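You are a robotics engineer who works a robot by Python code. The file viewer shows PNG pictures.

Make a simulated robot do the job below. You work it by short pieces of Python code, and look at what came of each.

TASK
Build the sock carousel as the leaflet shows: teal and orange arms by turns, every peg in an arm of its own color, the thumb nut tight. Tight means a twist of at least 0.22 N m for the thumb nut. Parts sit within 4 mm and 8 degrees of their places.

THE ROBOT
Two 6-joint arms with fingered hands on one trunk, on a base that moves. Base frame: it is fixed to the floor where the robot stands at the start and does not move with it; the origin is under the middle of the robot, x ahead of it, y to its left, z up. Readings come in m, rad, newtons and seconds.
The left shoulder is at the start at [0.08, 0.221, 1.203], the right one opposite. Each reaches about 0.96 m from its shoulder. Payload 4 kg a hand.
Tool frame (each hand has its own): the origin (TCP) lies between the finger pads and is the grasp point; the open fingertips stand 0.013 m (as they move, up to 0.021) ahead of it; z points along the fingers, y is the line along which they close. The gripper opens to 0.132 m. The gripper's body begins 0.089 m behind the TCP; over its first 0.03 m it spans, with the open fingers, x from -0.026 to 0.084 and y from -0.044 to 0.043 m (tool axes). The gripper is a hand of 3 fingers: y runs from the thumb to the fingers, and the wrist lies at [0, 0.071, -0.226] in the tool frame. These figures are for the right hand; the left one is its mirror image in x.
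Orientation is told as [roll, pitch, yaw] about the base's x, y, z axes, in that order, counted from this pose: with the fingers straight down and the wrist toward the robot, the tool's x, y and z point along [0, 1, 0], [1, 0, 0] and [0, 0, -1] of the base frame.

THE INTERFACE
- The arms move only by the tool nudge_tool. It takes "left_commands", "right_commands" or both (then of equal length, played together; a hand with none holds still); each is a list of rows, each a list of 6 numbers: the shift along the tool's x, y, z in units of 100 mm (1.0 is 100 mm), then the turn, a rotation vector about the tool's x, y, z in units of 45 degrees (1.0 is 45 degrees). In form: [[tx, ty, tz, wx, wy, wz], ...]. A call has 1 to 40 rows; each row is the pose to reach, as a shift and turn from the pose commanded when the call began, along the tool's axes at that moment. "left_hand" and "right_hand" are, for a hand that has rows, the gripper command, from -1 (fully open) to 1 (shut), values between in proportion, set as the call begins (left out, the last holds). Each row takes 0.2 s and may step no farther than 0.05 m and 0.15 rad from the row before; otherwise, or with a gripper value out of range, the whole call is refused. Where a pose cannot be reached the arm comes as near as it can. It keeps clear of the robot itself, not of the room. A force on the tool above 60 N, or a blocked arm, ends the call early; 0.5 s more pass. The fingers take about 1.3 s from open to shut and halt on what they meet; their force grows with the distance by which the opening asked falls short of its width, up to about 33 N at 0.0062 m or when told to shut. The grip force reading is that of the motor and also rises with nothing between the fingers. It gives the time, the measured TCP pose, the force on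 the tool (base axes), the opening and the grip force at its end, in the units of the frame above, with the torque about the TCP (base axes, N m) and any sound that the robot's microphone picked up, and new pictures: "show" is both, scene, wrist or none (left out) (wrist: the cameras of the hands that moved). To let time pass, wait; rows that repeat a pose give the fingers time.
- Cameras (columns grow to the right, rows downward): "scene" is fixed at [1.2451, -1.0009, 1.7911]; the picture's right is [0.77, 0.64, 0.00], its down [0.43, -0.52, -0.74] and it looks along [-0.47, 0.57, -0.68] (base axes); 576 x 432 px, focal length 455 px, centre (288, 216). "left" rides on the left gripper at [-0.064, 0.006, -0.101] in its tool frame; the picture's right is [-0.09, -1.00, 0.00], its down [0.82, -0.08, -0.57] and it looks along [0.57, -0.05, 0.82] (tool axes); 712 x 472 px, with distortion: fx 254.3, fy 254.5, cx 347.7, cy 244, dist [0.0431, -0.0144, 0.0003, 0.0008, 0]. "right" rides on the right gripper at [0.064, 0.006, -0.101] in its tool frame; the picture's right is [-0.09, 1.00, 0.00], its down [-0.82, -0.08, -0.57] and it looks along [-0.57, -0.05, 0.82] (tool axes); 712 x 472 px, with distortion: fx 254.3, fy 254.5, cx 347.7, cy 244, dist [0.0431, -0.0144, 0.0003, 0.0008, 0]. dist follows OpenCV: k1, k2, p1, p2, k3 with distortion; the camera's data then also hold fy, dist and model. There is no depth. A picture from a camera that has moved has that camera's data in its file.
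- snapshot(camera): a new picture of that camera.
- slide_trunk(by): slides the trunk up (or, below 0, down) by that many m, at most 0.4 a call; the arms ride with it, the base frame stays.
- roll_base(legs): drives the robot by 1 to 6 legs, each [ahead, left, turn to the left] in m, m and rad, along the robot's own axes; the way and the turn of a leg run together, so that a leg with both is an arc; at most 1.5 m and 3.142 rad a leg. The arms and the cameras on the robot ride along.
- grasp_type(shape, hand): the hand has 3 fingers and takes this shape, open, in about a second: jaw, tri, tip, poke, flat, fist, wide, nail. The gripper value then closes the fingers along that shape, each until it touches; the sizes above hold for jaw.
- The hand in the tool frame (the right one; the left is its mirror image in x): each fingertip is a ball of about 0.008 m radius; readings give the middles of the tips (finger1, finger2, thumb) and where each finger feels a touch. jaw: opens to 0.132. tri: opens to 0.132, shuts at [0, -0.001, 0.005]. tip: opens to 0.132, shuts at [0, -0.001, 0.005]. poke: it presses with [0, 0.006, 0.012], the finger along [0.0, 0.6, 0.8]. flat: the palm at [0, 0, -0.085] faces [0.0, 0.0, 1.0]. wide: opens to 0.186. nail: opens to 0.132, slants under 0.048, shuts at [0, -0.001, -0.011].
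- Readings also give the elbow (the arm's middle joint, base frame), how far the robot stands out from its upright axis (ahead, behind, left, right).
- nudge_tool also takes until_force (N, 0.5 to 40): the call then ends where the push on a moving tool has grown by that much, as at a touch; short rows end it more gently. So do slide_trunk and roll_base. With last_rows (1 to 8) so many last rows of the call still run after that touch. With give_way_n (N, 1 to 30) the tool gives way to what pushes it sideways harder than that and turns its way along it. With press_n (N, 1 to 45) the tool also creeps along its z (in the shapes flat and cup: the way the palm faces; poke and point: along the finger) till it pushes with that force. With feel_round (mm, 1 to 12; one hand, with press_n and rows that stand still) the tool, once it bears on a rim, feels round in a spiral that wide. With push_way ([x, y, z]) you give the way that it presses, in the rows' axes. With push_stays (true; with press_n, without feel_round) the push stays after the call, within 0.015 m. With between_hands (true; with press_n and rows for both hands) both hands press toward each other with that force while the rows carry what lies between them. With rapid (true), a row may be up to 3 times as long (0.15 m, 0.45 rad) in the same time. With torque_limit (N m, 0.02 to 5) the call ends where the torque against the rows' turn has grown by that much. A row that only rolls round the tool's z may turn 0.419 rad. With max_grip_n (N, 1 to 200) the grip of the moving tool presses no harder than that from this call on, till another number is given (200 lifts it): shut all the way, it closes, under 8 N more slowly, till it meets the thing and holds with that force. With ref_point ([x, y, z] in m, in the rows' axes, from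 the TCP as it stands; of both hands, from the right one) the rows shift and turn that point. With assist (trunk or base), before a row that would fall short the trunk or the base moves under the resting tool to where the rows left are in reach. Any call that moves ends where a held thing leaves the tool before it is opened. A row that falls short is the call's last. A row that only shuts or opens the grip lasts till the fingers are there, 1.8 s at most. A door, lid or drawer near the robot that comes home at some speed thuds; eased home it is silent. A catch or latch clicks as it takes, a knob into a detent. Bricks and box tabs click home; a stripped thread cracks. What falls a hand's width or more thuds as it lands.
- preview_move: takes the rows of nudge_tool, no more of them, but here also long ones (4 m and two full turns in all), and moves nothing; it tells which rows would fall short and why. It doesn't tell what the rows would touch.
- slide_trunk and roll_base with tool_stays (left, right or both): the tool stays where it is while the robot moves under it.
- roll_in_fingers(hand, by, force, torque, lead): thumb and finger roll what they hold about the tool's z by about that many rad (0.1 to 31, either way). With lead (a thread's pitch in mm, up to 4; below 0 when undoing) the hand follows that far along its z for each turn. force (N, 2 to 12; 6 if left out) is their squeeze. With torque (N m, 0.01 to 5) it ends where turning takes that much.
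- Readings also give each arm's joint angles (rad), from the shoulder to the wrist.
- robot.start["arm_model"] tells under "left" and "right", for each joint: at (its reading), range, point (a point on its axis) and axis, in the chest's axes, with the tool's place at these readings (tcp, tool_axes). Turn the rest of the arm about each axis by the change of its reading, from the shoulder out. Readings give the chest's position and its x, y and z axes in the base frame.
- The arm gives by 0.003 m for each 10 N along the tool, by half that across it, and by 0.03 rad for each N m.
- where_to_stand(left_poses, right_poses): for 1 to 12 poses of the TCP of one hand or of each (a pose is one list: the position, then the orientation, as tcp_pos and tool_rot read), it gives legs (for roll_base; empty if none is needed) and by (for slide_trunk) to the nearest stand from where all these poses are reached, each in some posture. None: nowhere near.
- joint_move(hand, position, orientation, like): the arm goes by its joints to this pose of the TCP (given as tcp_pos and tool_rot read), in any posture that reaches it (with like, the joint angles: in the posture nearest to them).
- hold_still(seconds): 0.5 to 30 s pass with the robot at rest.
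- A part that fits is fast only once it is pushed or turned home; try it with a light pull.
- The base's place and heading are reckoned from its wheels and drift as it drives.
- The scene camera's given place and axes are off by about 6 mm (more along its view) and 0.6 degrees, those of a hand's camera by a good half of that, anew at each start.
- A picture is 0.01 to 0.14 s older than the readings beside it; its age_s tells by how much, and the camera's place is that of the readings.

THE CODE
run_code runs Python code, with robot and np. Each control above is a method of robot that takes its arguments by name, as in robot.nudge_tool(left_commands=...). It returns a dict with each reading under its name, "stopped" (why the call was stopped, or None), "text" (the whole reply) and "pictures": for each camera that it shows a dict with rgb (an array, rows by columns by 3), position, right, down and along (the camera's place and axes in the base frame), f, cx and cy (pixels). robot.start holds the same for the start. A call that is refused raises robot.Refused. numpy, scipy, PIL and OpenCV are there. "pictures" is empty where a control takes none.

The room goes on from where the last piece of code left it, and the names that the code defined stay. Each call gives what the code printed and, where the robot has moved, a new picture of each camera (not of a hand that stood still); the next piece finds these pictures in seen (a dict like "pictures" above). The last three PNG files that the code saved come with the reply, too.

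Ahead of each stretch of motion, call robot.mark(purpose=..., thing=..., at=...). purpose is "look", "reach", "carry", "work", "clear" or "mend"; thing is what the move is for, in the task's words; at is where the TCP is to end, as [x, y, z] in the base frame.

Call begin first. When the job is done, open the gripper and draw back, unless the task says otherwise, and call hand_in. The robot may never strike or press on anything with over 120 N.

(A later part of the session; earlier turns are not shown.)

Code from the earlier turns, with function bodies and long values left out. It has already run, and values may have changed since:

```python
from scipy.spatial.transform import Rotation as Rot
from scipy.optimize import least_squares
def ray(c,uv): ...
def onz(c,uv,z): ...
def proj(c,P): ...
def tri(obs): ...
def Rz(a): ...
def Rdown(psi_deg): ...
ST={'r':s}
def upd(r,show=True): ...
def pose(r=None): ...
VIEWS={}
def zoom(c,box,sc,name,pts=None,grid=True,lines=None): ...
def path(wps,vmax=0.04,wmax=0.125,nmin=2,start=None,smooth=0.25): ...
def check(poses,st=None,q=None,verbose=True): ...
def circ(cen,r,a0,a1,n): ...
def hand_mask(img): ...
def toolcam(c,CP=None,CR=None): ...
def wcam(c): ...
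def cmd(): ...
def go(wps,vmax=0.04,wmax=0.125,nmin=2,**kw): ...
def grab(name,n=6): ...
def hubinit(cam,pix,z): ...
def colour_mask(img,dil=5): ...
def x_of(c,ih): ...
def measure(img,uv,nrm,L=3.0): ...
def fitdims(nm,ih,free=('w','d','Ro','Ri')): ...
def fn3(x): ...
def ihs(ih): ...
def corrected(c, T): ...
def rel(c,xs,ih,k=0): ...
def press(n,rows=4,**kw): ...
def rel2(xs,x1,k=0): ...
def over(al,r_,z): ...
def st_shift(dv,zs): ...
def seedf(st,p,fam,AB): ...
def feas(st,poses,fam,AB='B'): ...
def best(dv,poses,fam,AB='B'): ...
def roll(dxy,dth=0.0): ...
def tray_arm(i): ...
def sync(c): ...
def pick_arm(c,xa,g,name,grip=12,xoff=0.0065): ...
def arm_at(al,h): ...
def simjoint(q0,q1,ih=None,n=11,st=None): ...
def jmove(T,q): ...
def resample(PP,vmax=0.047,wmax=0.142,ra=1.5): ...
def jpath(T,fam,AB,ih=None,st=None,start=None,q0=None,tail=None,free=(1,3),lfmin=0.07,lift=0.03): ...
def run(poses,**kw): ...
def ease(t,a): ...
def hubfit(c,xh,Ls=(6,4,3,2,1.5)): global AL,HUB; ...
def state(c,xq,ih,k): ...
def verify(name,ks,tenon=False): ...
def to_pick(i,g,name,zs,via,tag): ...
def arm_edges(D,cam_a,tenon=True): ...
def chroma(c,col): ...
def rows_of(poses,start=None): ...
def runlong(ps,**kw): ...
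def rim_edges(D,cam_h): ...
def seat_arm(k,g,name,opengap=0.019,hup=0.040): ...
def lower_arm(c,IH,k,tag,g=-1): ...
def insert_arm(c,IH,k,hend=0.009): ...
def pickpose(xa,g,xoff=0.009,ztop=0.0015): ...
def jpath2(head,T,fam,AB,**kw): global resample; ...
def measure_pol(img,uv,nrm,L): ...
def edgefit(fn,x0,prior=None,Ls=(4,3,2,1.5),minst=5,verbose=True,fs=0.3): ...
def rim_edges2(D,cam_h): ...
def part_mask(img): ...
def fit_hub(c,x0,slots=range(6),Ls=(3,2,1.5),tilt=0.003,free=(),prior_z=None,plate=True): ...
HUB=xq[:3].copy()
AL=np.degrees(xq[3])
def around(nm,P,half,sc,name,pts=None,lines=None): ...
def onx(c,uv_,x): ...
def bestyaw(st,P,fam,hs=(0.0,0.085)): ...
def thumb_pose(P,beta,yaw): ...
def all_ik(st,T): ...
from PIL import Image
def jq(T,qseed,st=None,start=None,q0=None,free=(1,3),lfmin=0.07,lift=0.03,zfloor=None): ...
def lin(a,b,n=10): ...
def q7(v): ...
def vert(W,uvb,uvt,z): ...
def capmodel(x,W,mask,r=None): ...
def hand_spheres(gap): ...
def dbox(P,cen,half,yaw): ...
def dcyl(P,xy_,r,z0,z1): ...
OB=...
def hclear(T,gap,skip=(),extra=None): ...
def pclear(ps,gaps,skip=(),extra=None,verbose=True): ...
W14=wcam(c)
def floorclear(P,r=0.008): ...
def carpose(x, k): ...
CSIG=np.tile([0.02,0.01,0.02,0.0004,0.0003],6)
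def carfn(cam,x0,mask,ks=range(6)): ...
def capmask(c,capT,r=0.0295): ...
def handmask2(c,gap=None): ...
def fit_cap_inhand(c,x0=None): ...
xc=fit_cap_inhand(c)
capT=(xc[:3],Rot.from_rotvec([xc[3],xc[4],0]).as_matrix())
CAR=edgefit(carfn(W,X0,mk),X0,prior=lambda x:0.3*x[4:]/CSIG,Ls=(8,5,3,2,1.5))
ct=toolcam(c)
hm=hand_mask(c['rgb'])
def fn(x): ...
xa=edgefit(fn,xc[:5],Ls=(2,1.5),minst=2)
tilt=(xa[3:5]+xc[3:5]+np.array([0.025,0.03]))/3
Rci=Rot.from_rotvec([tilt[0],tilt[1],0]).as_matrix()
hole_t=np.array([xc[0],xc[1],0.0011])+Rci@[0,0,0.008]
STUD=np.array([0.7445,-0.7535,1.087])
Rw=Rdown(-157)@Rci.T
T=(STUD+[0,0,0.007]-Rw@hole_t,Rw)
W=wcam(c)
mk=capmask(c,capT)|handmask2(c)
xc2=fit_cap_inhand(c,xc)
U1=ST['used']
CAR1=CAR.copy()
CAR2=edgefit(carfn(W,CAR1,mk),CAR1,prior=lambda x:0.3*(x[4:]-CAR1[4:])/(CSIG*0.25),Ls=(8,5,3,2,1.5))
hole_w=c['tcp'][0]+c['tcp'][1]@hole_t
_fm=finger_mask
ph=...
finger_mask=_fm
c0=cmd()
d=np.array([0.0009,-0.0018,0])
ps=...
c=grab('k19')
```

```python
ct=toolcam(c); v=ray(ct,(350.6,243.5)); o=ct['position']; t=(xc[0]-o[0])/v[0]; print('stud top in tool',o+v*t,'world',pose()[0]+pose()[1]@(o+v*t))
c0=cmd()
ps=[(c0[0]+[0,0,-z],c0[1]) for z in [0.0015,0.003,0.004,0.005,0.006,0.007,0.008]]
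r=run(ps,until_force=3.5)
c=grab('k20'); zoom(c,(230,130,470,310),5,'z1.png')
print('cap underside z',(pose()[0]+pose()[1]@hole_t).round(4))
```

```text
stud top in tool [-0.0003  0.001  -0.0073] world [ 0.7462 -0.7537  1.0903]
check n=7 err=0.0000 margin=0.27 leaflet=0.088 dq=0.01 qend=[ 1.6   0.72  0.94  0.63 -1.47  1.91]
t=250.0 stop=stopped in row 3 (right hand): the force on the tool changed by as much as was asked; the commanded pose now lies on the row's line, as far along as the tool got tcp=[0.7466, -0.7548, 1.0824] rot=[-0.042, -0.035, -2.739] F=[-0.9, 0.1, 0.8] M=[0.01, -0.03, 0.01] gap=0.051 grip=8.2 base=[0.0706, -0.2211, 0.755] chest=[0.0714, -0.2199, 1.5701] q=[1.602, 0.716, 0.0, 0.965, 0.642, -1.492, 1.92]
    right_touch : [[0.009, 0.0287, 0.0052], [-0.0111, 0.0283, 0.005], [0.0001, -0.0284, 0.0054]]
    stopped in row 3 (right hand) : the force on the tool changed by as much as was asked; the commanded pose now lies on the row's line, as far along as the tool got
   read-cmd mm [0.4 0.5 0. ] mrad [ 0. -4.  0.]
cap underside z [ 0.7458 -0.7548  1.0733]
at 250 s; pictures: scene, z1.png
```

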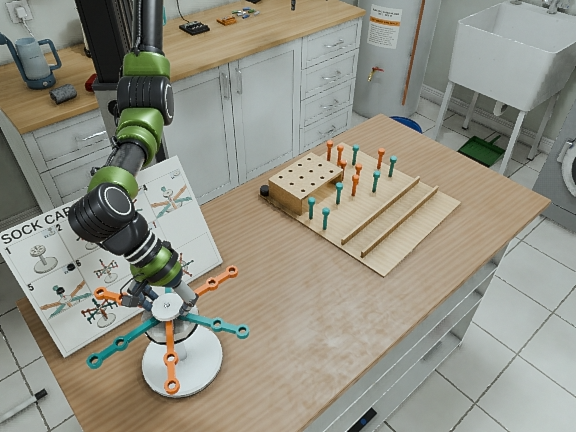

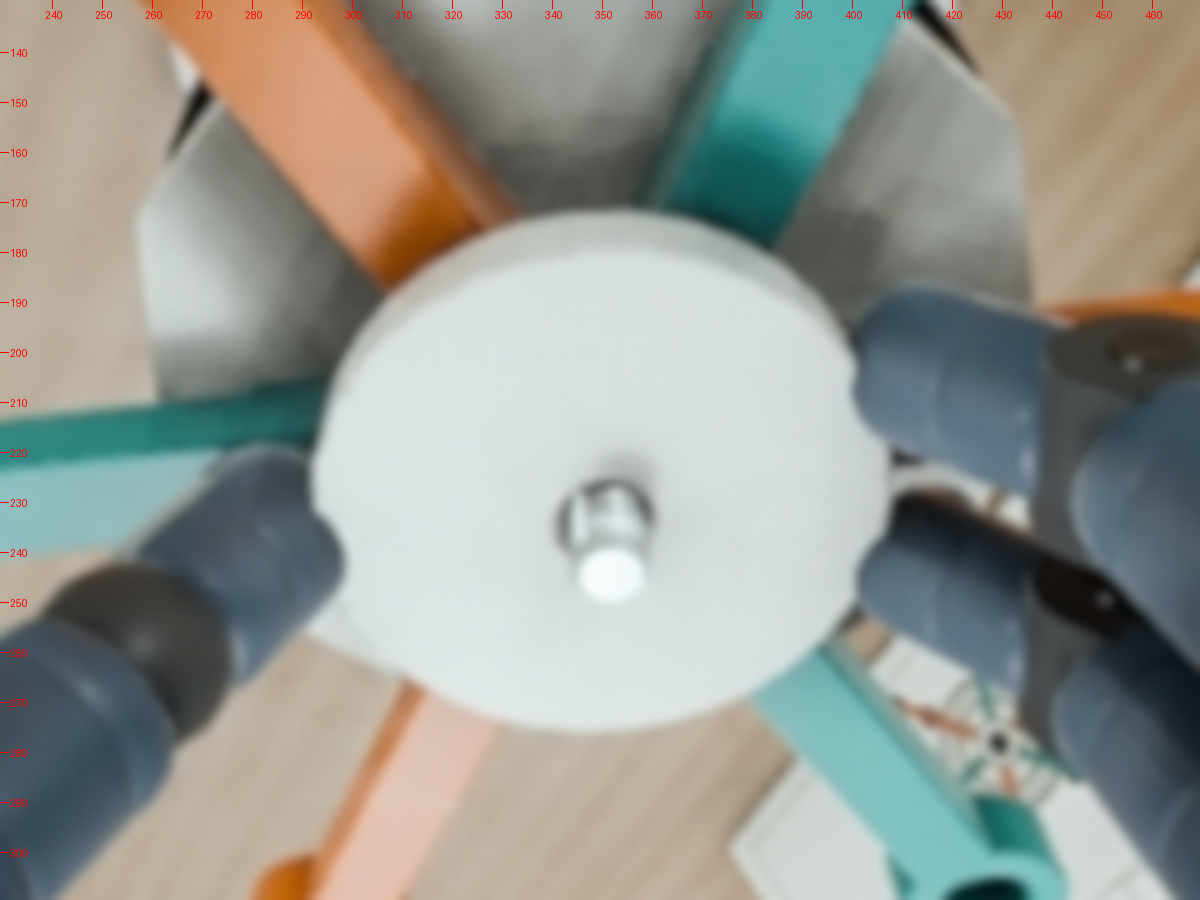

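```python
print([ (pose()[0]+pose()[1]@np.array(t))[2]-0.008 for t in ST['r']['right_fingertips']])
robot.mark(purpose='clear',thing='cap',at=[float(cmd()[0][0]),float(cmd()[0][1]),1.13])
c0=cmd()
ps=[c0,(c0[0]+[0,0,0.001],c0[1])]+path([(c0[0]+[0,0,0.035],c0[1])],vmax=0.02,start=(c0[0]+[0,0,0.001],c0[1]))
r=run(ps,gap=0.07)
c=grab('k21'); zoom(c,(230,100,470,280),5,'z1.png')
```

```text
[np.float64(1.0697626224534786), np.float64(1.07132075446179), np.float64(1.0704858050190669)]
check n=6 err=0.0000 margin=0.27 leaflet=0.089 dq=0.03 qend=[ 1.6   0.72  1.06  0.63 -1.57  1.98]
t=252.4 stop=None tcp=[0.744, -0.7539, 1.1164] rot=[-0.041, -0.035, -2.738] F=[-0.8, -0.3, 0.2] M=[0.02, 0.0, -0.01] gap=0.0705 grip=0.1 base=[0.0706, -0.2211, 0.755] chest=[0.0712, -0.2197, 1.5701] q=[1.602, 0.717, 0.0, 1.063, 0.637, -1.573, 1.979]
   read-cmd mm [-2.2  1.4 -1. ] mrad [-1. -4.  1.]
at 252 s; pictures: scene, right, z1.png
```

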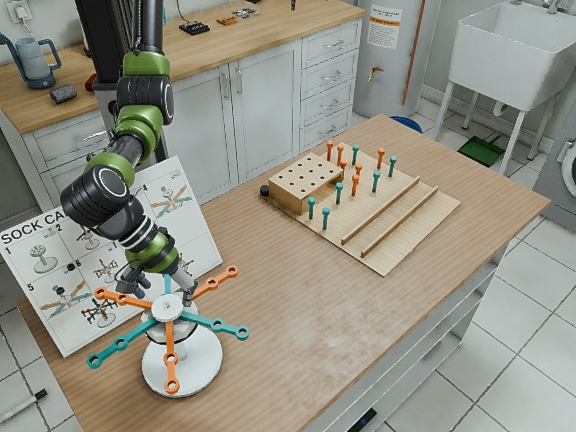

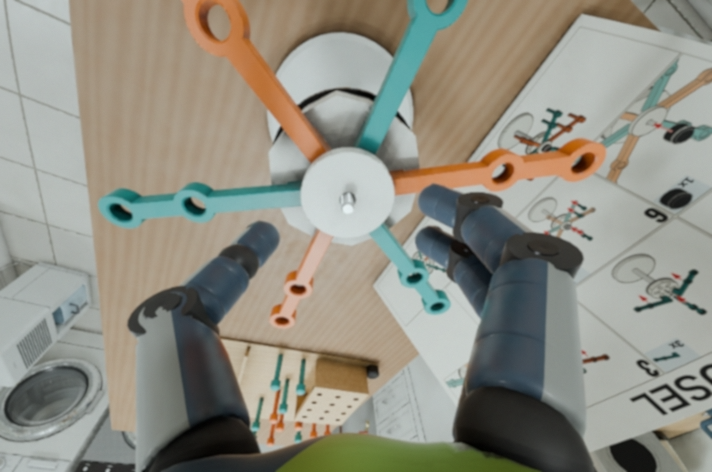

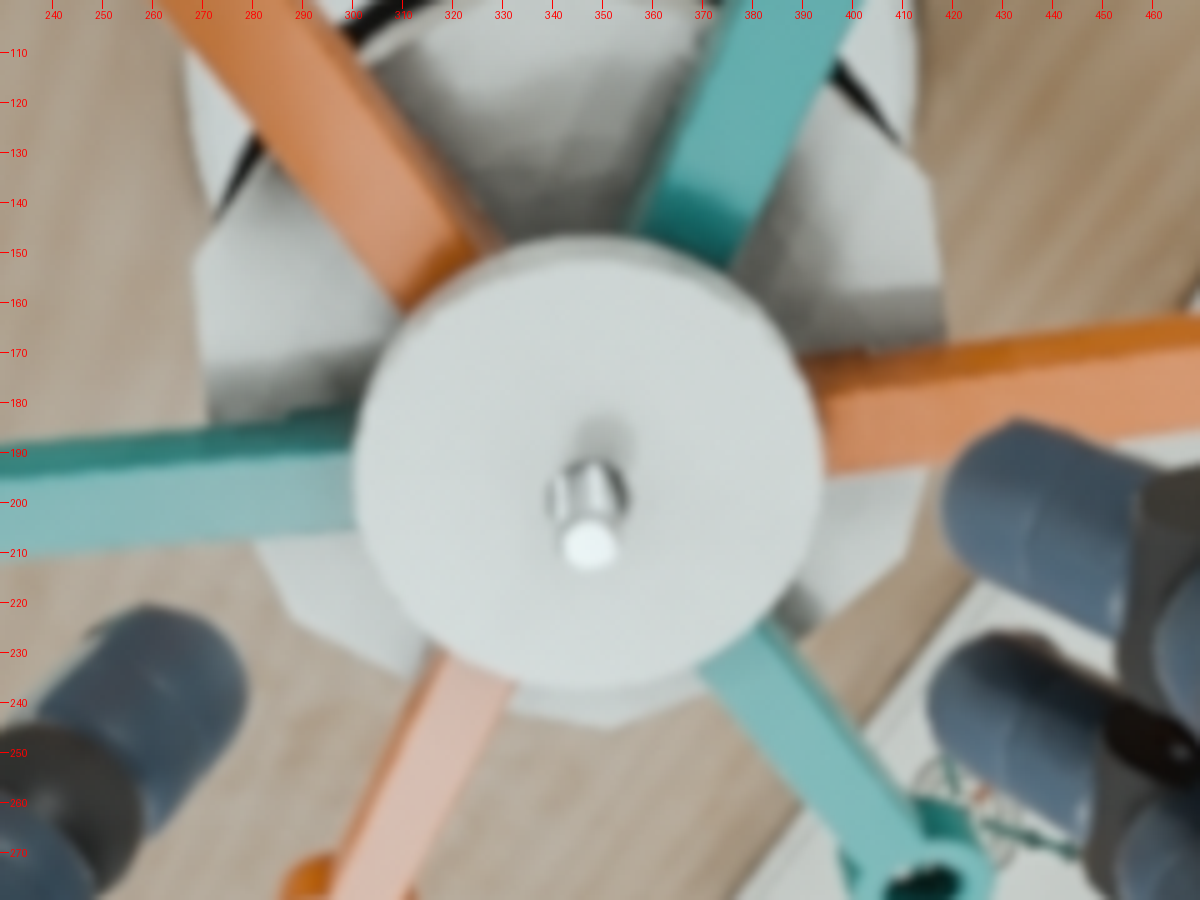

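```python
c=VIEWS['k21']; sync(c); W=wcam(c)
def fit_cap(W,x0,mask=None):
    def fn(x):
        R=Rot.from_rotvec([x[3],x[4],0]).as_matrix(); cen=x[:3]; out=[]
        a0=np.degrees(np.arctan2(*(W['position']-cen)[1::-1]))
        X,T=circ([0,0,0],0.0284,a0+75,a0+285,80); out.append((W,X@R.T+cen,T@R.T,mask))
        X,T=circ([0,0,0],0.0284,a0-45,a0+45,24); out.append((W,X@R.T+cen,T@R.T,mask))
        X,T=circ([0,0,-0.0084],0.0284,a0-45,a0+45,24); out.append((W,X@R.T+cen,T@R.T,mask))
        return out
    return edgefit(fn,x0,Ls=(3,2,1.5),minst=3,prior=lambda x:0.1*x[3:5]/0.05)
p0=onz(W,(347,199),1.077); xk=fit_cap(W,np.r_[p0,0,0]); print(xk.round(4))
v=ray(W,(347.4,208.5)); o=W['position']; t=(xk[:2]-o[:2])@v[:2]/(v[:2]@v[:2]); print('stud top',o+v*t)
zoom(c,(280,130,420,260),7,'z1.png',pts=ST['used'])
finger_mask=lambda c_:handmask2(c_)|capmask(c_,(c_['tcp'][1].T@(xk[:3]-c_['tcp'][0]),np.eye(3)))
xq,ph=fit_hub(c,np.r_[xk[:2],1.054,np.radians(AL),0,0],slots=[],Ls=(4,3,2,1.5)); print('hub',xq.round(4),np.degrees(xq[3]).round(2))
finger_mask=_fm
```

```text
sync [-1.8  1.5 -0. ]
fit n=122 med=0.09 in=1.00
[ 0.7434 -0.754   1.0795  0.0036  0.0074]
stud top [ 0.7438 -0.7538  1.0908]
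fit n=71 med=0.06 in=0.99
hub [ 0.7434 -0.7526  1.0548  2.4987  0.0006 -0.0005] 143.17
at 252 s; pictures: z1.png
```

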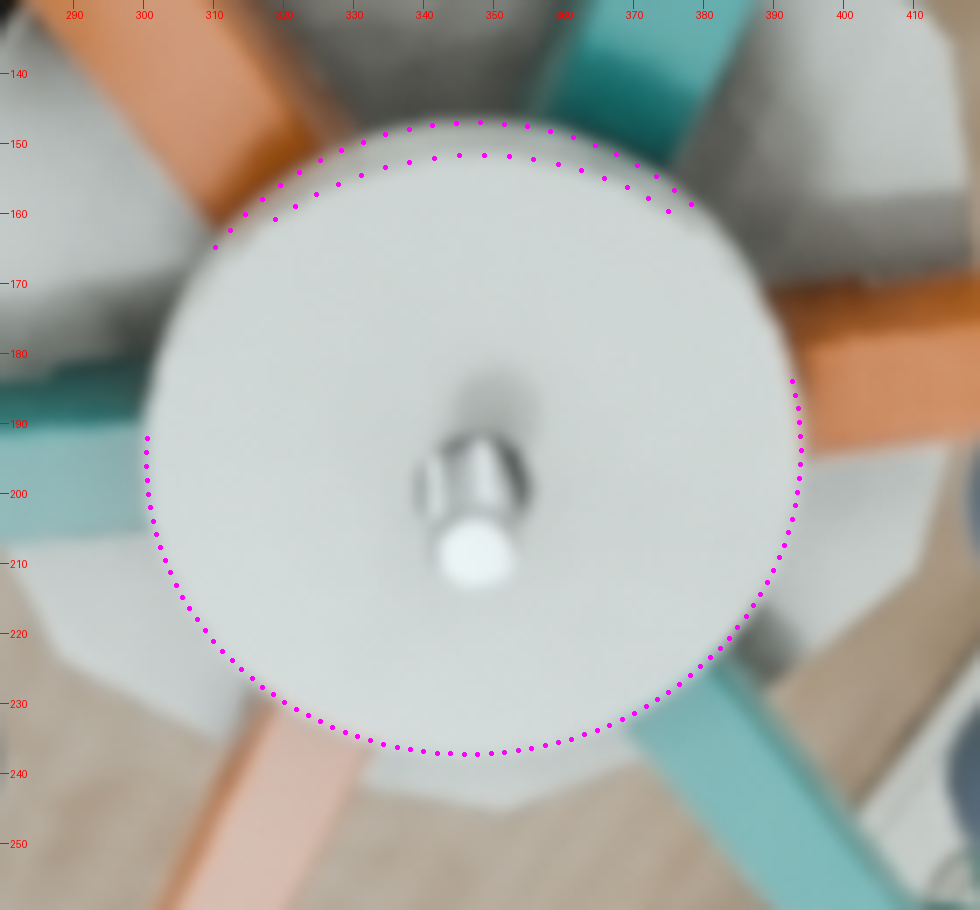

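```python
CAPTOP=xk[:3].copy(); STUD=np.array([0.7436,-0.7538,1.0905])
robot.mark(purpose='reach',thing='thumb nut',at=[0.507,-0.225,0.906])
r=upd(robot.grasp_type(shape='tip',hand='right'))
print(r['text'])
c=grab('k22'); Image.fromarray(c['rgb']).resize((1424,944),Image.LANCZOS).save('z1.png')
```

```text
t=253.3 stop=None tcp=[0.7442, -0.7541, 1.1163] rot=[-0.041, -0.035, -2.738] F=[0.4, 0.4, -0.9] M=[-0.02, -0.02, 0.01] gap=0.1317 grip=0.1 base=[0.0706, -0.2211, 0.755] chest=[0.0712, -0.2197, 1.5701] q=[1.602, 0.719, 0.0, 1.059, 0.639, -1.573, 1.977]
clock: 253.3
left_tcp_pos: [-0.0143, 0.6432, 1.1219]
left_tool_rot: [0.375, -0.34, 0.691]
left_ft_force: [0.2, 0.4, 0.1]
left_moment: [0.0, 0.0, 0.01]
left_finger_gap: 0.1318
left_gripper_force: 0.0
left_shape: jaw
left_fingertips: [[-0.0123, 0.0742, 0.0046], [0.0125, 0.0736, 0.0056], [0.0002, -0.075, 0.0043]]
left_joint angles: [0.714, 0.611, 0.0, 1.248, -0.503, -1.888, -0.744]
left_elbow: [0.0018, 0.2383, 1.2837]
right_tcp_pos: [0.7442, -0.7541, 1.1163]
right_tool_rot: [-0.041, -0.035, -2.738]
right_ft_force: [0.4, 0.4, -0.9]
right_moment: [-0.02, -0.02, 0.01]
right_finger_gap: 0.1317
right_gripper_force: 0.1
right_shape: tip
right_fingertips: [[0.0122, 0.0739, 0.0061], [-0.0118, 0.0736, 0.0065], [0.0002, -0.0738, 0.0051]]
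right_joint angles: [1.602, 0.719, 0.0, 1.059, 0.639, -1.573, 1.977]
right_elbow: [0.4607, -0.5324, 1.3136]
trunk travel left (down, up): [-0.822, 0.018]
robot x, y, heading: [0.0706, -0.2211, 0.755]
stands out: [0.616, 0.29, 0.704, 0.943]
chest position: [0.0712, -0.2197, 1.5701]
chest axes: [[0.7265, 0.6872, -0.0016], [-0.6872, 0.7265, 0.0007], [0.0016, 0.0006, 1.0]]
at 253 s; pictures: scene, right, z1.png
```

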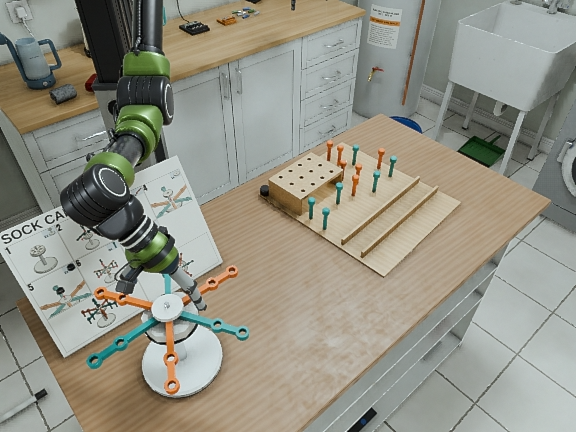

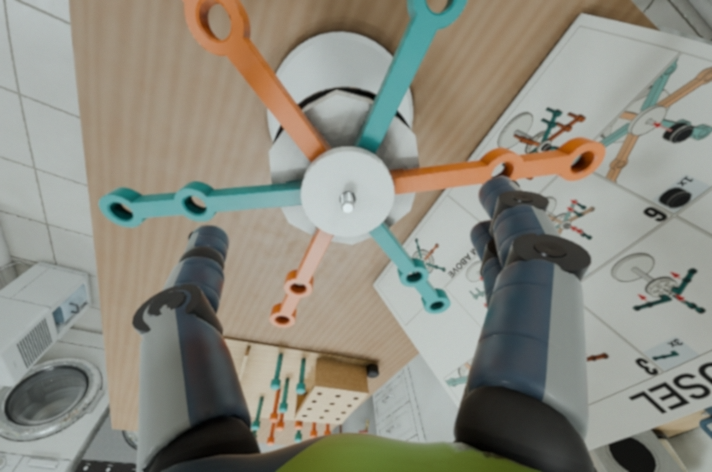

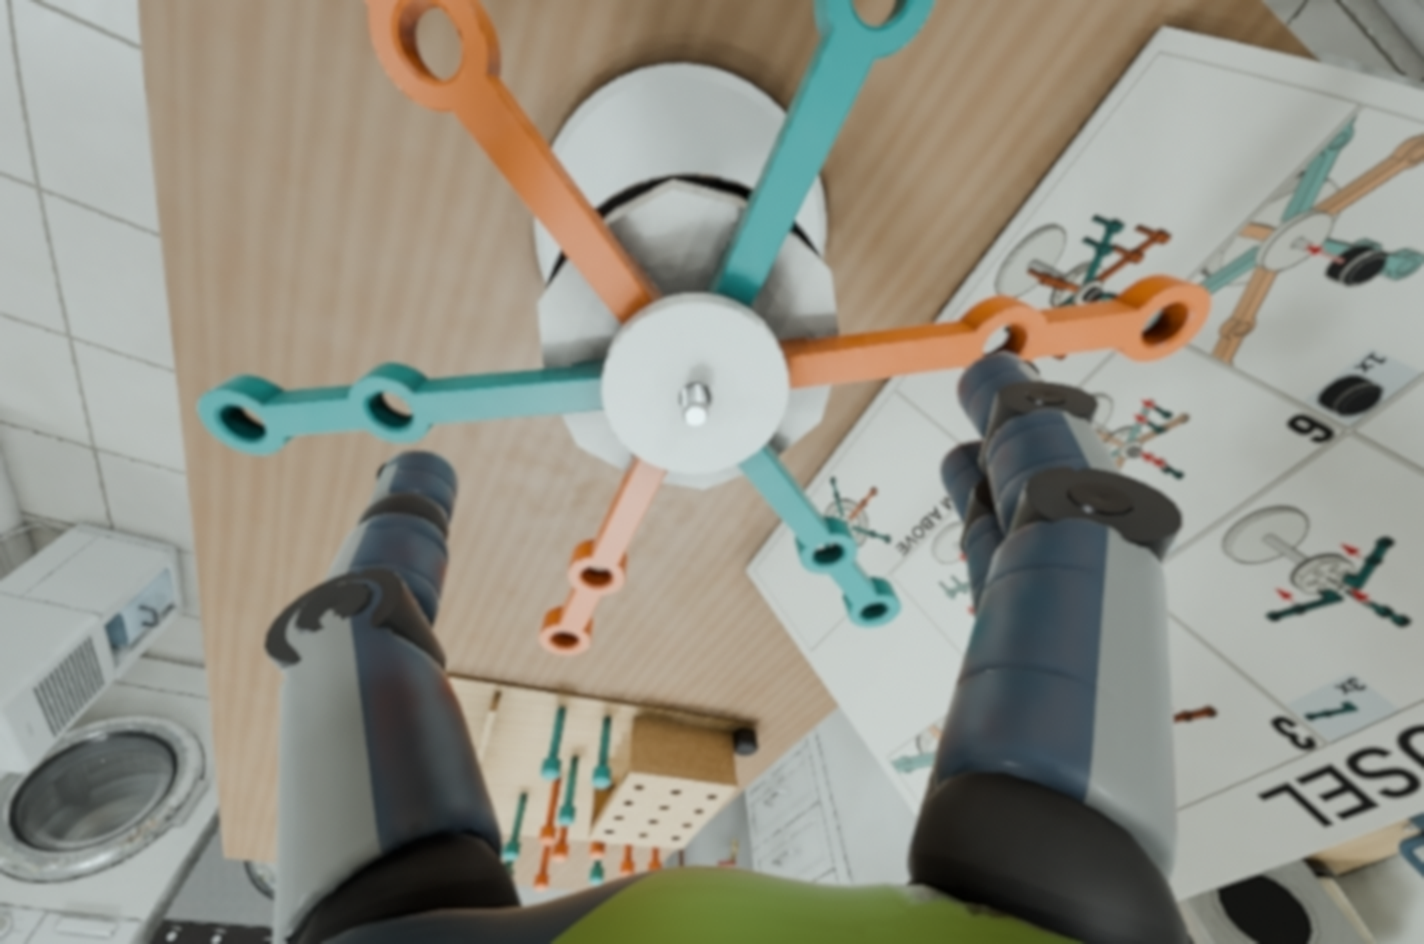

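```python
NUT=np.array([0.507,-0.225,0.911])
c0=cmd(); w1=(c0[0]+[0.005,0.01,0.035],c0[1])
HN=(np.array([0.492,-0.228,0.972]),Rdown(-96)); w2=(HN[0]+[0.0,0,0.04],HN[1])
PP,qs=jq(w2,q7(np.array([0.63,-0.42,2.1,0.69,-1.5,1.8])),start=w1,lift=0.04,free=(1,3),lfmin=0.068)
ps=resample(lin(c0,w1)+PP[:-1]+lin(w2,HN)+[HN],vmax=0.046,ra=2.5)
cl=pclear(ps,(0.132,0.046)); print([p.round(3).tolist() for p,R in ps])
cl=pclear(ps,(0.046,))
assert min(v for k,v in cl)>0.015
r=run(ps,gap=0.046,lfmin=0.05)
c=grab('k23'); Image.fromarray(c['rgb']).resize((1424,944),Image.LANCZOS).save('z1.png')
print(r['right_fingertips'])
```

```text
jq bump [ 0.32 -0.1   0.   -0.07] lf 0.057 margin 0.29 qb [ 0.62 -0.47  2.21  0.67 -1.54  1.87]
0:car 36 1:car 56 2:car 54 3:car 57 4:car 69 5:car 68 6:car 67 7:car 73 8:car 91 9:car 114 10:car 139 11:t5 162 12:t5 131 13:t5 110 14:t4 94 15:t4 80 16:rack 75 17:rack 63 18:rack 53 19:rack 49 20:rack 29 21:rack 24
[[0.746, -0.751, 1.126], [0.749, -0.744, 1.151], [0.775, -0.713, 1.151], [0.801, -0.676, 1.15], [0.823, -0.638, 1.149], [0.84, -0.597, 1.149], [0.851, -0.555, 1.149], [0.855, -0.511, 1.148], [0.85, -0.467, 1.144], [0.836, -0.426, 1.136], [0.815, -0.388, 1.126], [0.789, -0.355, 1.113], [0.759, -0.326, 1.099], [0.726, -0.301, 1.084], [0.69, -0.28, 1.069], [0.652, -0.263, 1.054], [0.612, -0.249, 1.04], [0.571, -0.239, 1.028], [0.529, -0.232, 1.018], [0.492, -0.228, 1.007], [0.492, -0.228, 0.981], [0.492, -0.228, 0.972]]
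0:car 36 1:car 56 2:car 54 3:car 69 4:car 69 5:car 69 6:car 76 7:car 97 8:car 124 9:car 151 10:car 176 11:t5 167 12:t5 135 13:t5 111 14:t4 94 15:t4 80 16:rack 75 17:rack 63 18:rack 53 19:rack 50 20:rack 31 21:rack 26
check n=22 err=0.0000 margin=0.27 leaflet=0.057 dq=0.10 qend=[ 0.62 -0.47  2.09  0.68 -1.45  1.79]
t=258.7 stop=None tcp=[0.502, -0.229, 1.0117] rot=[0.003, 0.001, -1.683] F=[0.1, -0.7, -0.6] M=[-0.03, 0.01, 0.0] gap=0.0463 grip=0.1 base=[0.0706, -0.2211, 0.755] chest=[0.0702, -0.2171, 1.5694] q=[0.646, -0.45, 0.0, 2.192, 0.681, -1.557, 1.848]
    right hand out of reach, approached as far as the arm can : row 20 (row 20: the arm would meet the robot's body; short by 0.008 m and 0.017 rad)
   read-cmd mm [10.  -1.  39.7] mrad [ 1. -3. -7.]
Traceback (most recent call last):
  File "code134", line 9, in <module>
    r=run(ps,gap=0.046,lfmin=0.05)
  File "code48", line 6, in run
    ST['cmd']=pose(); raise RuntimeError('fell short')
                      ^^^^^^^^^^^^^^^^^^^^^^^^^^^^^^^^
RuntimeError: fell short
at 259 s; pictures: scene, right
```

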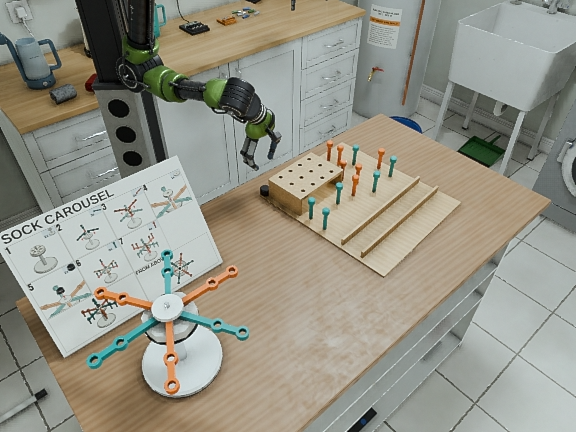

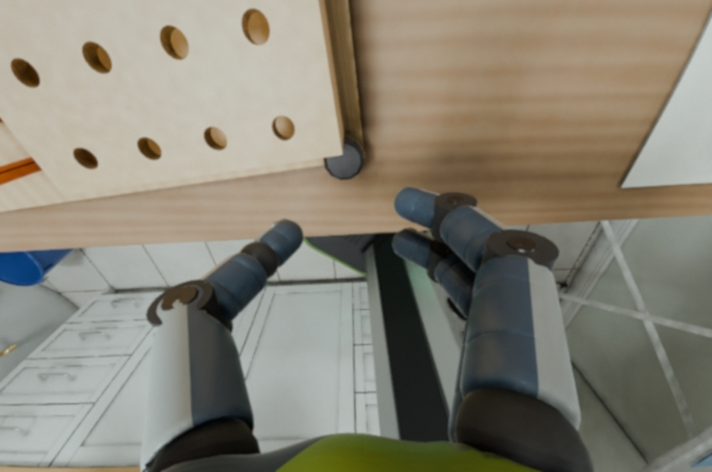

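```python
c=grab('k23'); sync(c); W=wcam(c)
print(ST['r']['right_fingertips'],ST['r']['right_elbow'])
zoom(c,(300,120,390,200),12,'z1.png')
for psi in (-90,-96,-102,-110):
    ps=path([(np.array([0.504,-0.226,0.97]),Rdown(psi)),(np.array([0.507,-0.225,0.905]),Rdown(psi))],vmax=0.02,start=cmd())
    print(psi,robot.preview_move(right_commands=rows_of(ps))['text'][:400])
```

```text
sync [-0.1 -0.  -0. ]
[[0.0113, 0.0303, 0.0048], [-0.0128, 0.0302, 0.0053], [0.0004, -0.0322, 0.0042]] [0.1511, -0.3407, 1.217]
-90 every row is in reach
right fingertips at the last pose, as now bent (base frame): [[0.519, -0.256, 0.899], [0.495, -0.255, 0.899], [0.507, -0.192, 0.9]]
-96 every row is in reach
right fingertips at the last pose, as now bent (base frame): [[0.516, -0.257, 0.899], [0.492, -0.254, 0.899], [0.51, -0.193, 0.9]]
-102 right hand would fall short: row 2, 3, 4, 5, 6, 7, 8 (row 2: the arm would meet the robot's body; short by 0.008 m and 0.017 rad; another posture of the arm reaches the last pose; with assist the robot looks for a place from which the rows are in reach)
right fingertips at the last pose, as now bent (base frame): [[0.512, -0.257, 0.899], [0.489, -0.252, 0.899], [0.514, -0.193, 0.9]]
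-110 right hand would fall short: row 2, 3, 4, 5, 6, 7, 8 (row 2: the arm would meet the robot's body; short by 0.014 m and 0.087 rad; another posture of the arm reaches the last pose; with assist the robot looks for a place from which the rows are in reach)
right fingertips at the last pose, as now bent (base frame): [[0.507, -0.258, 0.899], [0.485, -0.249, 0.899], [0.518, -0.194, 0.9]]
at 259 s; pictures: scene, z1.png
```

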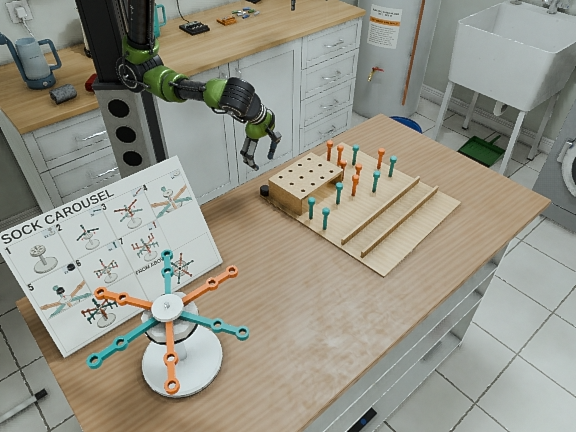

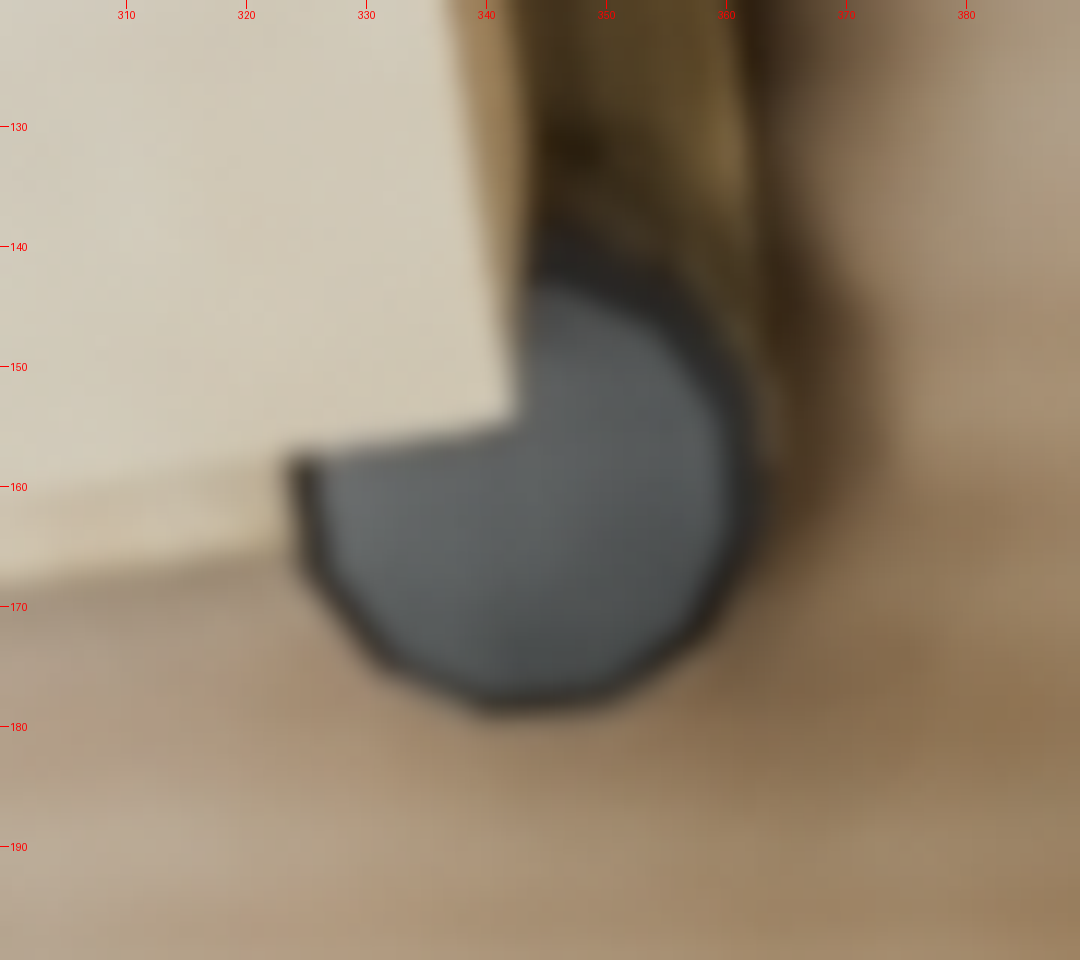

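```python
pts=np.array([(345,143.2),(354.5,147),(359.6,156),(360,164.5),(357,170.5),(349.5,176.3),(340.5,177),(332,174),(327,166.5),(326,159)])
B=onz(W,pts,0.911); sol=least_squares(lambda x:np.linalg.norm(B[:,:2]-x[:2],axis=1)-x[2],[0.507,-0.225,0.014]); print(sol.x)
print('rack corner',onz(W,(342.6,155),0.953),'edge',onz(W,(300,160.7),0.953),'tray edge',onz(W,(310,167.5),0.8885))
print('tri nut',tri([(W,(343.2,160.3)),(W14,(557,134.5))]))
print('tri corner',tri([(W,(342.6,155)),(W14,(673.5,84))]))
NUT=np.r_[sol.x[:2],0.911]; cr=onz(W,(342.6,155),0.953)
ctr=np.r_[cr[:2],0]+Rz(np.radians(-3.2))@[0.066,0.094,0.92]; print(ctr)
OB['rack']=lambda P:dbox(P,ctr,np.array([0.066,0.094,0.033]),-3.2)
for psi in (-88,-92,-96):
  for dx,dy in ((0,0),(-0.002,0),(-0.002,-0.002)):
    out=[]
    for z in (0.95,0.93,0.905):
        T=(np.r_[NUT[:2]+[dx,dy],z],Rdown(psi)); out.append([round(hclear(T,g,skip=('nut','tray','table'))[0][1]*1e3,1) for g in (0.046,0.026)])
    print(psi,dx,dy,out)
```

```text
[ 0.5083 -0.2262  0.0138]
rack corner [ 0.5242 -0.23    0.953 ] edge [ 0.5262 -0.2026  0.953 ] tray edge [ 0.502  -0.1939  0.8885]
tri nut (array([ 0.5085, -0.226 ,  0.9079]), [array([-0.3, -0.8]), array([0.3, 1.2])])
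tri corner (array([ 0.5247, -0.2299,  0.9532]), [array([-0.3, -0.8]), array([0.3, 1.5])])
[ 0.5953 -0.1398  0.92  ]
-88 0 0 [[np.float64(10.4), np.float64(9.0)], [np.float64(9.6), np.float64(9.0)], [np.float64(6.8), np.float64(6.4)]]
-88 -0.002 0 [[np.float64(12.4), np.float64(9.5)], [np.float64(11.6), np.float64(9.5)], [np.float64(8.7), np.float64(8.4)]]
-88 -0.002 -0.002 [[np.float64(12.3), np.float64(11.4)], [np.float64(11.5), np.float64(11.0)], [np.float64(8.6), np.float64(8.3)]]
-92 0 0 [[np.float64(8.0), np.float64(7.9)], [np.float64(6.6), np.float64(6.5)], [np.float64(3.8), np.float64(3.5)]]
-92 -0.002 0 [[np.float64(10.0), np.float64(9.9)], [np.float64(8.6), np.float64(8.5)], [np.float64(5.7), np.float64(5.5)]]
-92 -0.002 -0.002 [[np.float64(9.9), np.float64(9.7)], [np.float64(8.5), np.float64(8.4)], [np.float64(5.6), np.float64(5.4)]]
-96 0 0 [[np.float64(5.7), np.float64(6.0)], [np.float64(3.6), np.float64(3.9)], [np.float64(0.8), np.float64(0.7)]]
-96 -0.002 0 [[np.float64(7.6), np.float64(7.9)], [np.float64(5.6), np.float64(5.9)], [np.float64(2.8), np.float64(2.6)]]
-96 -0.002 -0.002 [[np.float64(7.5), np.float64(7.8)], [np.float64(5.5), np.float64(5.8)], [np.float64(2.7), np.float64(2.5)]]
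at 259 s; pictures: none, as the robot has not moved
```

```python
R=Rdown(-88); G=np.r_[NUT[:2],0.9065]-R@np.array([-0.0003,0.0005,0])
ps=path([(G+[-0.001,0,0.06],R),(G,R)],vmax=0.022,wmax=0.06,start=cmd())
pv=robot.preview_move(right_commands=rows_of(ps))['text']; assert pv.startswith('every'),pv
r=run(ps)
c=grab('k24'); zoom(c,(230,130,470,310),5,'z1.png',pts=proj(wcam(c),circ(NUT,0.0138,0,360,25)[0]))
print(r['right_fingertips'])
```

```text
check n=8 err=0.0000 margin=0.39 leaflet=0.109 dq=0.06 qend=[ 0.63 -0.37  1.84  0.7  -1.43  1.57]
t=260.6 stop=None tcp=[0.509, -0.2236, 0.9056] rot=[0.001, -0.004, -1.542] F=[-0.3, 0.0, -0.2] M=[0.02, -0.01, -0.01] gap=0.0463 grip=0.0 base=[0.0706, -0.2211, 0.755] chest=[0.0704, -0.2171, 1.5694] q=[0.632, -0.379, 0.0, 1.838, 0.702, -1.424, 1.573]
   read-cmd mm [ 0.5  2.1 -0.9] mrad [-4. -1. -6.]
[[0.0113, 0.0303, 0.0048], [-0.0128, 0.0302, 0.0053], [0.0004, -0.0322, 0.0042]]
at 261 s; pictures: scene, right, z1.png
```

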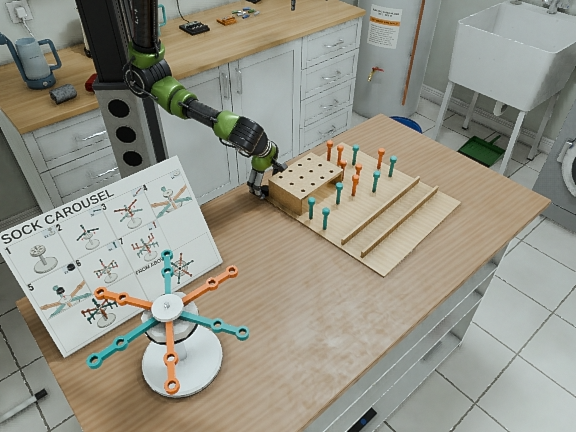

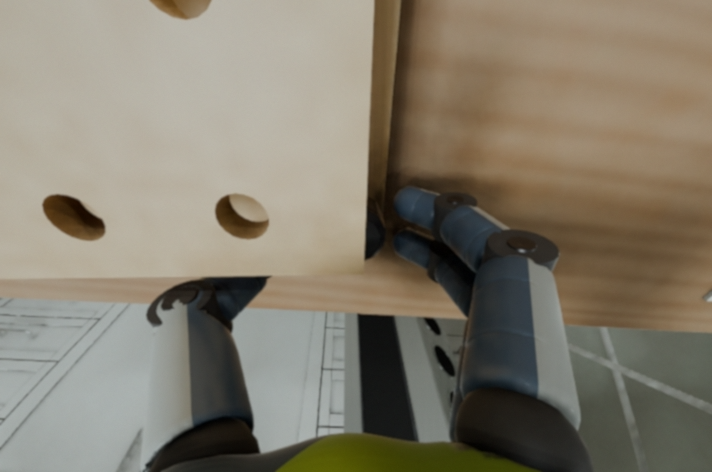

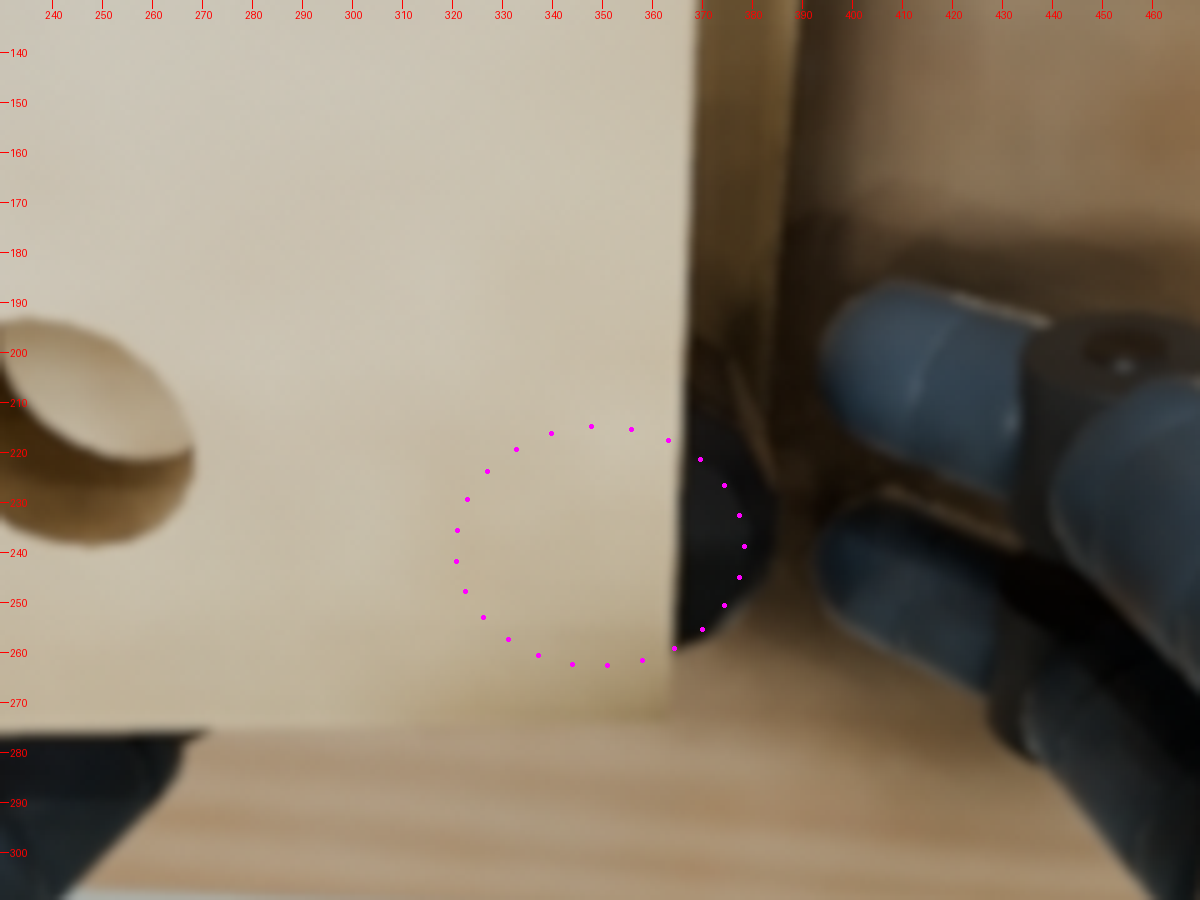

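```python
r=run([cmd()]*2,hand=1,max_grip_n=8)
print(r['right_fingertips'])
c=grab('k25'); zoom(c,(230,130,470,310),5,'z1.png')
```

```text
check n=2 err=0.0000 margin=0.58 leaflet=0.110 dq=0.01 qend=[ 0.63 -0.37  1.84  0.7  -1.43  1.57]
t=262.3 stop=None tcp=[0.5089, -0.2236, 0.9056] rot=[0.001, -0.004, -1.542] F=[-1.0, 0.3, -0.1] M=[-0.01, 0.0, 0.0] gap=0.0287 grip=8.0 base=[0.0706, -0.2211, 0.755] chest=[0.0703, -0.2171, 1.5694] q=[0.632, -0.379, 0.0, 1.84, 0.702, -1.422, 1.573]
    left_mean force : [0.11, 0.12, -0.18]
    right_mean force : [-0.1, -0.01, 0.02]
    right_touch : [[0.0085, 0.0156, 0.0052], [-0.0081, 0.0169, 0.0052], [-0.0015, -0.0142, 0.0022]]
   read-cmd mm [ 0.4  2.1 -0.9] mrad [-4. -1. -6.]
[[0.0128, 0.0205, 0.0048], [-0.0121, 0.021, 0.0049], [0.0002, -0.022, 0.0025]]
at 262 s; pictures: scene, right, z1.png
```

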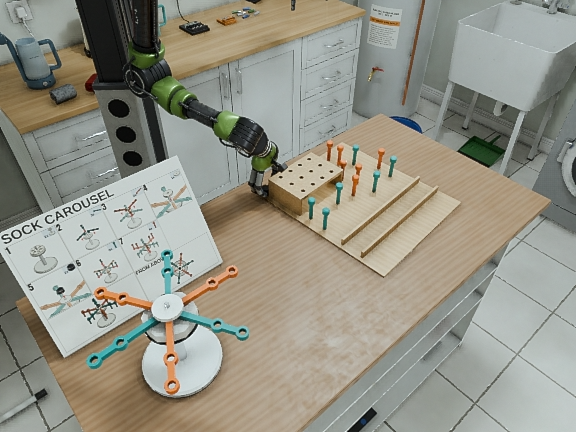

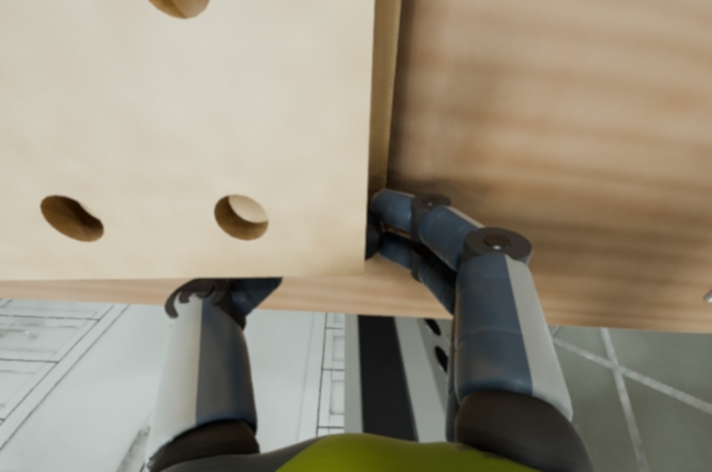

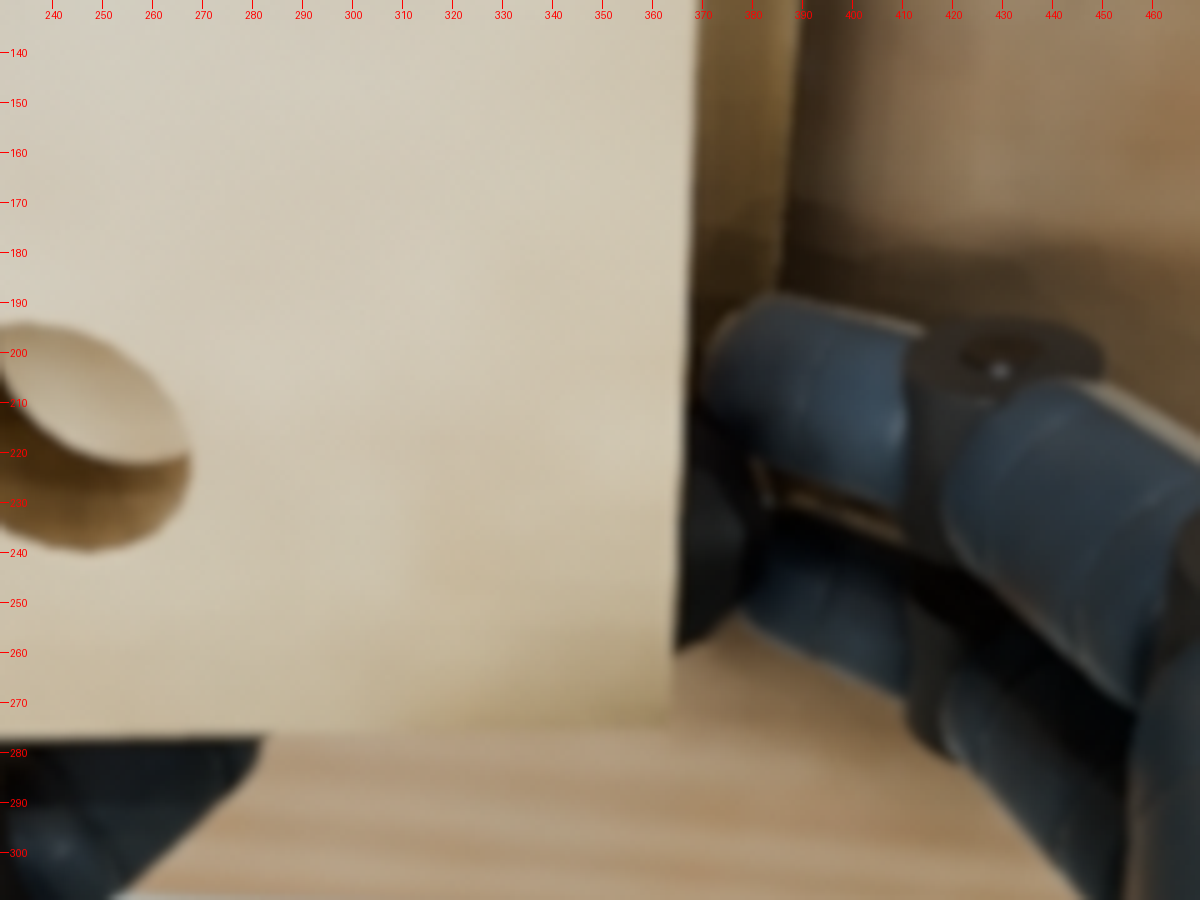

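```python
OB.pop('nut',None)
OB['car']=lambda P:np.minimum(np.minimum(dcyl(P,HUB,0.163,1.05,1.070),dcyl(P,HUB,0.005,1.05,1.091)),dcyl(P,HUB,0.029,1.05,1.080))
c0=cmd(); w1=(c0[0]+[-0.005,-0.002,0.012],Rdown(-87)); w2=(c0[0]+[-0.004,-0.004,0.10],Rdown(-87))
H2=(np.r_[STUD[:2],1.1535],Rdown(-135))
PP,qs=jq(H2,q7(np.array([1.61,0.8,0.98,0.71,-1.77,1.65])),start=w2,lift=0.05,free=(1,3),lfmin=0.068)
ps=resample(lin(c0,w1)+lin(w1,w2)+PP,vmax=0.045,ra=3)
cl=pclear(ps,(0.028,),extra=np.array([[0,0,0.006,0.016]])); print([p.round(3).tolist() for p,R in ps])
check(ps)
pv=robot.preview_move(right_commands=rows_of(ps))['text']; print(pv); assert pv.startswith('every')
assert min(v for k,v in cl[4:])>0.015
robot.mark(purpose='carry',thing='thumb nut onto the stud',at=[float(STUD[0]),float(STUD[1]),1.103])
r=run(ps,lfmin=0.05)
c=grab('k26'); zoom(c,(250,110,450,290),6,'z1.png')
print(r['right_fingertips'])
```

```text
jq bump [ 0.29 -0.05  0.01  0.06] lf 0.059 margin 0.20 qb [ 1.61  0.79  1.03  0.72 -1.81  1.68]
0:rack 3 1:rack 5 2:rack 8 3:rack 34 4:rack 43 5:rack 56 6:rack 72 7:t4 81 8:t5 103 9:t5 125 10:t5 155 11:car 187 12:car 165 13:car 141 14:car 114 15:car 89 16:car 73 17:car 64 18:car 63 19:car 62 20:car 46 21:car 41 22:car 40
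[[0.506, -0.227, 0.913], [0.504, -0.228, 0.935], [0.504, -0.229, 0.972], [0.514, -0.231, 1.008], [0.557, -0.237, 1.018], [0.598, -0.247, 1.03], [0.638, -0.26, 1.044], [0.676, -0.276, 1.059], [0.713, -0.296, 1.075], [0.746, -0.319, 1.092], [0.777, -0.346, 1.109], [0.804, -0.378, 1.124], [0.827, -0.413, 1.137], [0.843, -0.453, 1.148], [0.852, -0.496, 1.154], [0.852, -0.54, 1.157], [0.844, -0.584, 1.157], [0.829, -0.625, 1.156], [0.809, -0.665, 1.155], [0.785, -0.702, 1.154], [0.763, -0.731, 1.153], [0.749, -0.748, 1.153], [0.744, -0.754, 1.154]]
check n=23 err=0.0001 margin=0.20 leaflet=0.059 dq=0.11 qend=[ 1.61  0.79  1.03  0.72 -1.81  1.68]
every row is in reach
right fingertips at the last pose, as now bent (base frame): [[0.735, -0.777, 1.148], [0.718, -0.76, 1.148], [0.757, -0.738, 1.15]]
check n=23 err=0.0001 margin=0.20 leaflet=0.059 dq=0.11 qend=[ 1.61  0.79  1.03  0.72 -1.81  1.68]
t=267.5 stop=None tcp=[0.7412, -0.7554, 1.1536] rot=[0.004, 0.001, -2.357] F=[-0.3, -1.1, -0.8] M=[-0.01, -0.01, -0.01] gap=0.0287 grip=7.8 base=[0.0706, -0.2211, 0.755] chest=[0.0717, -0.2193, 1.5687] q=[1.621, 0.78, 0.0, 1.045, 0.723, -1.812, 1.676]
    right_touch : [[0.009, 0.0138, 0.0053], [-0.0084, 0.0159, 0.0047], [-0.0006, -0.0153, 0.0029]]
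   read-cmd mm [-2.4 -1.6  0.1] mrad [-2. -4. -1.]
[[0.0128, 0.0205, 0.0048], [-0.0121, 0.021, 0.0049], [0.0002, -0.022, 0.0025]]
at 267 s; pictures: scene, right, z1.png
```

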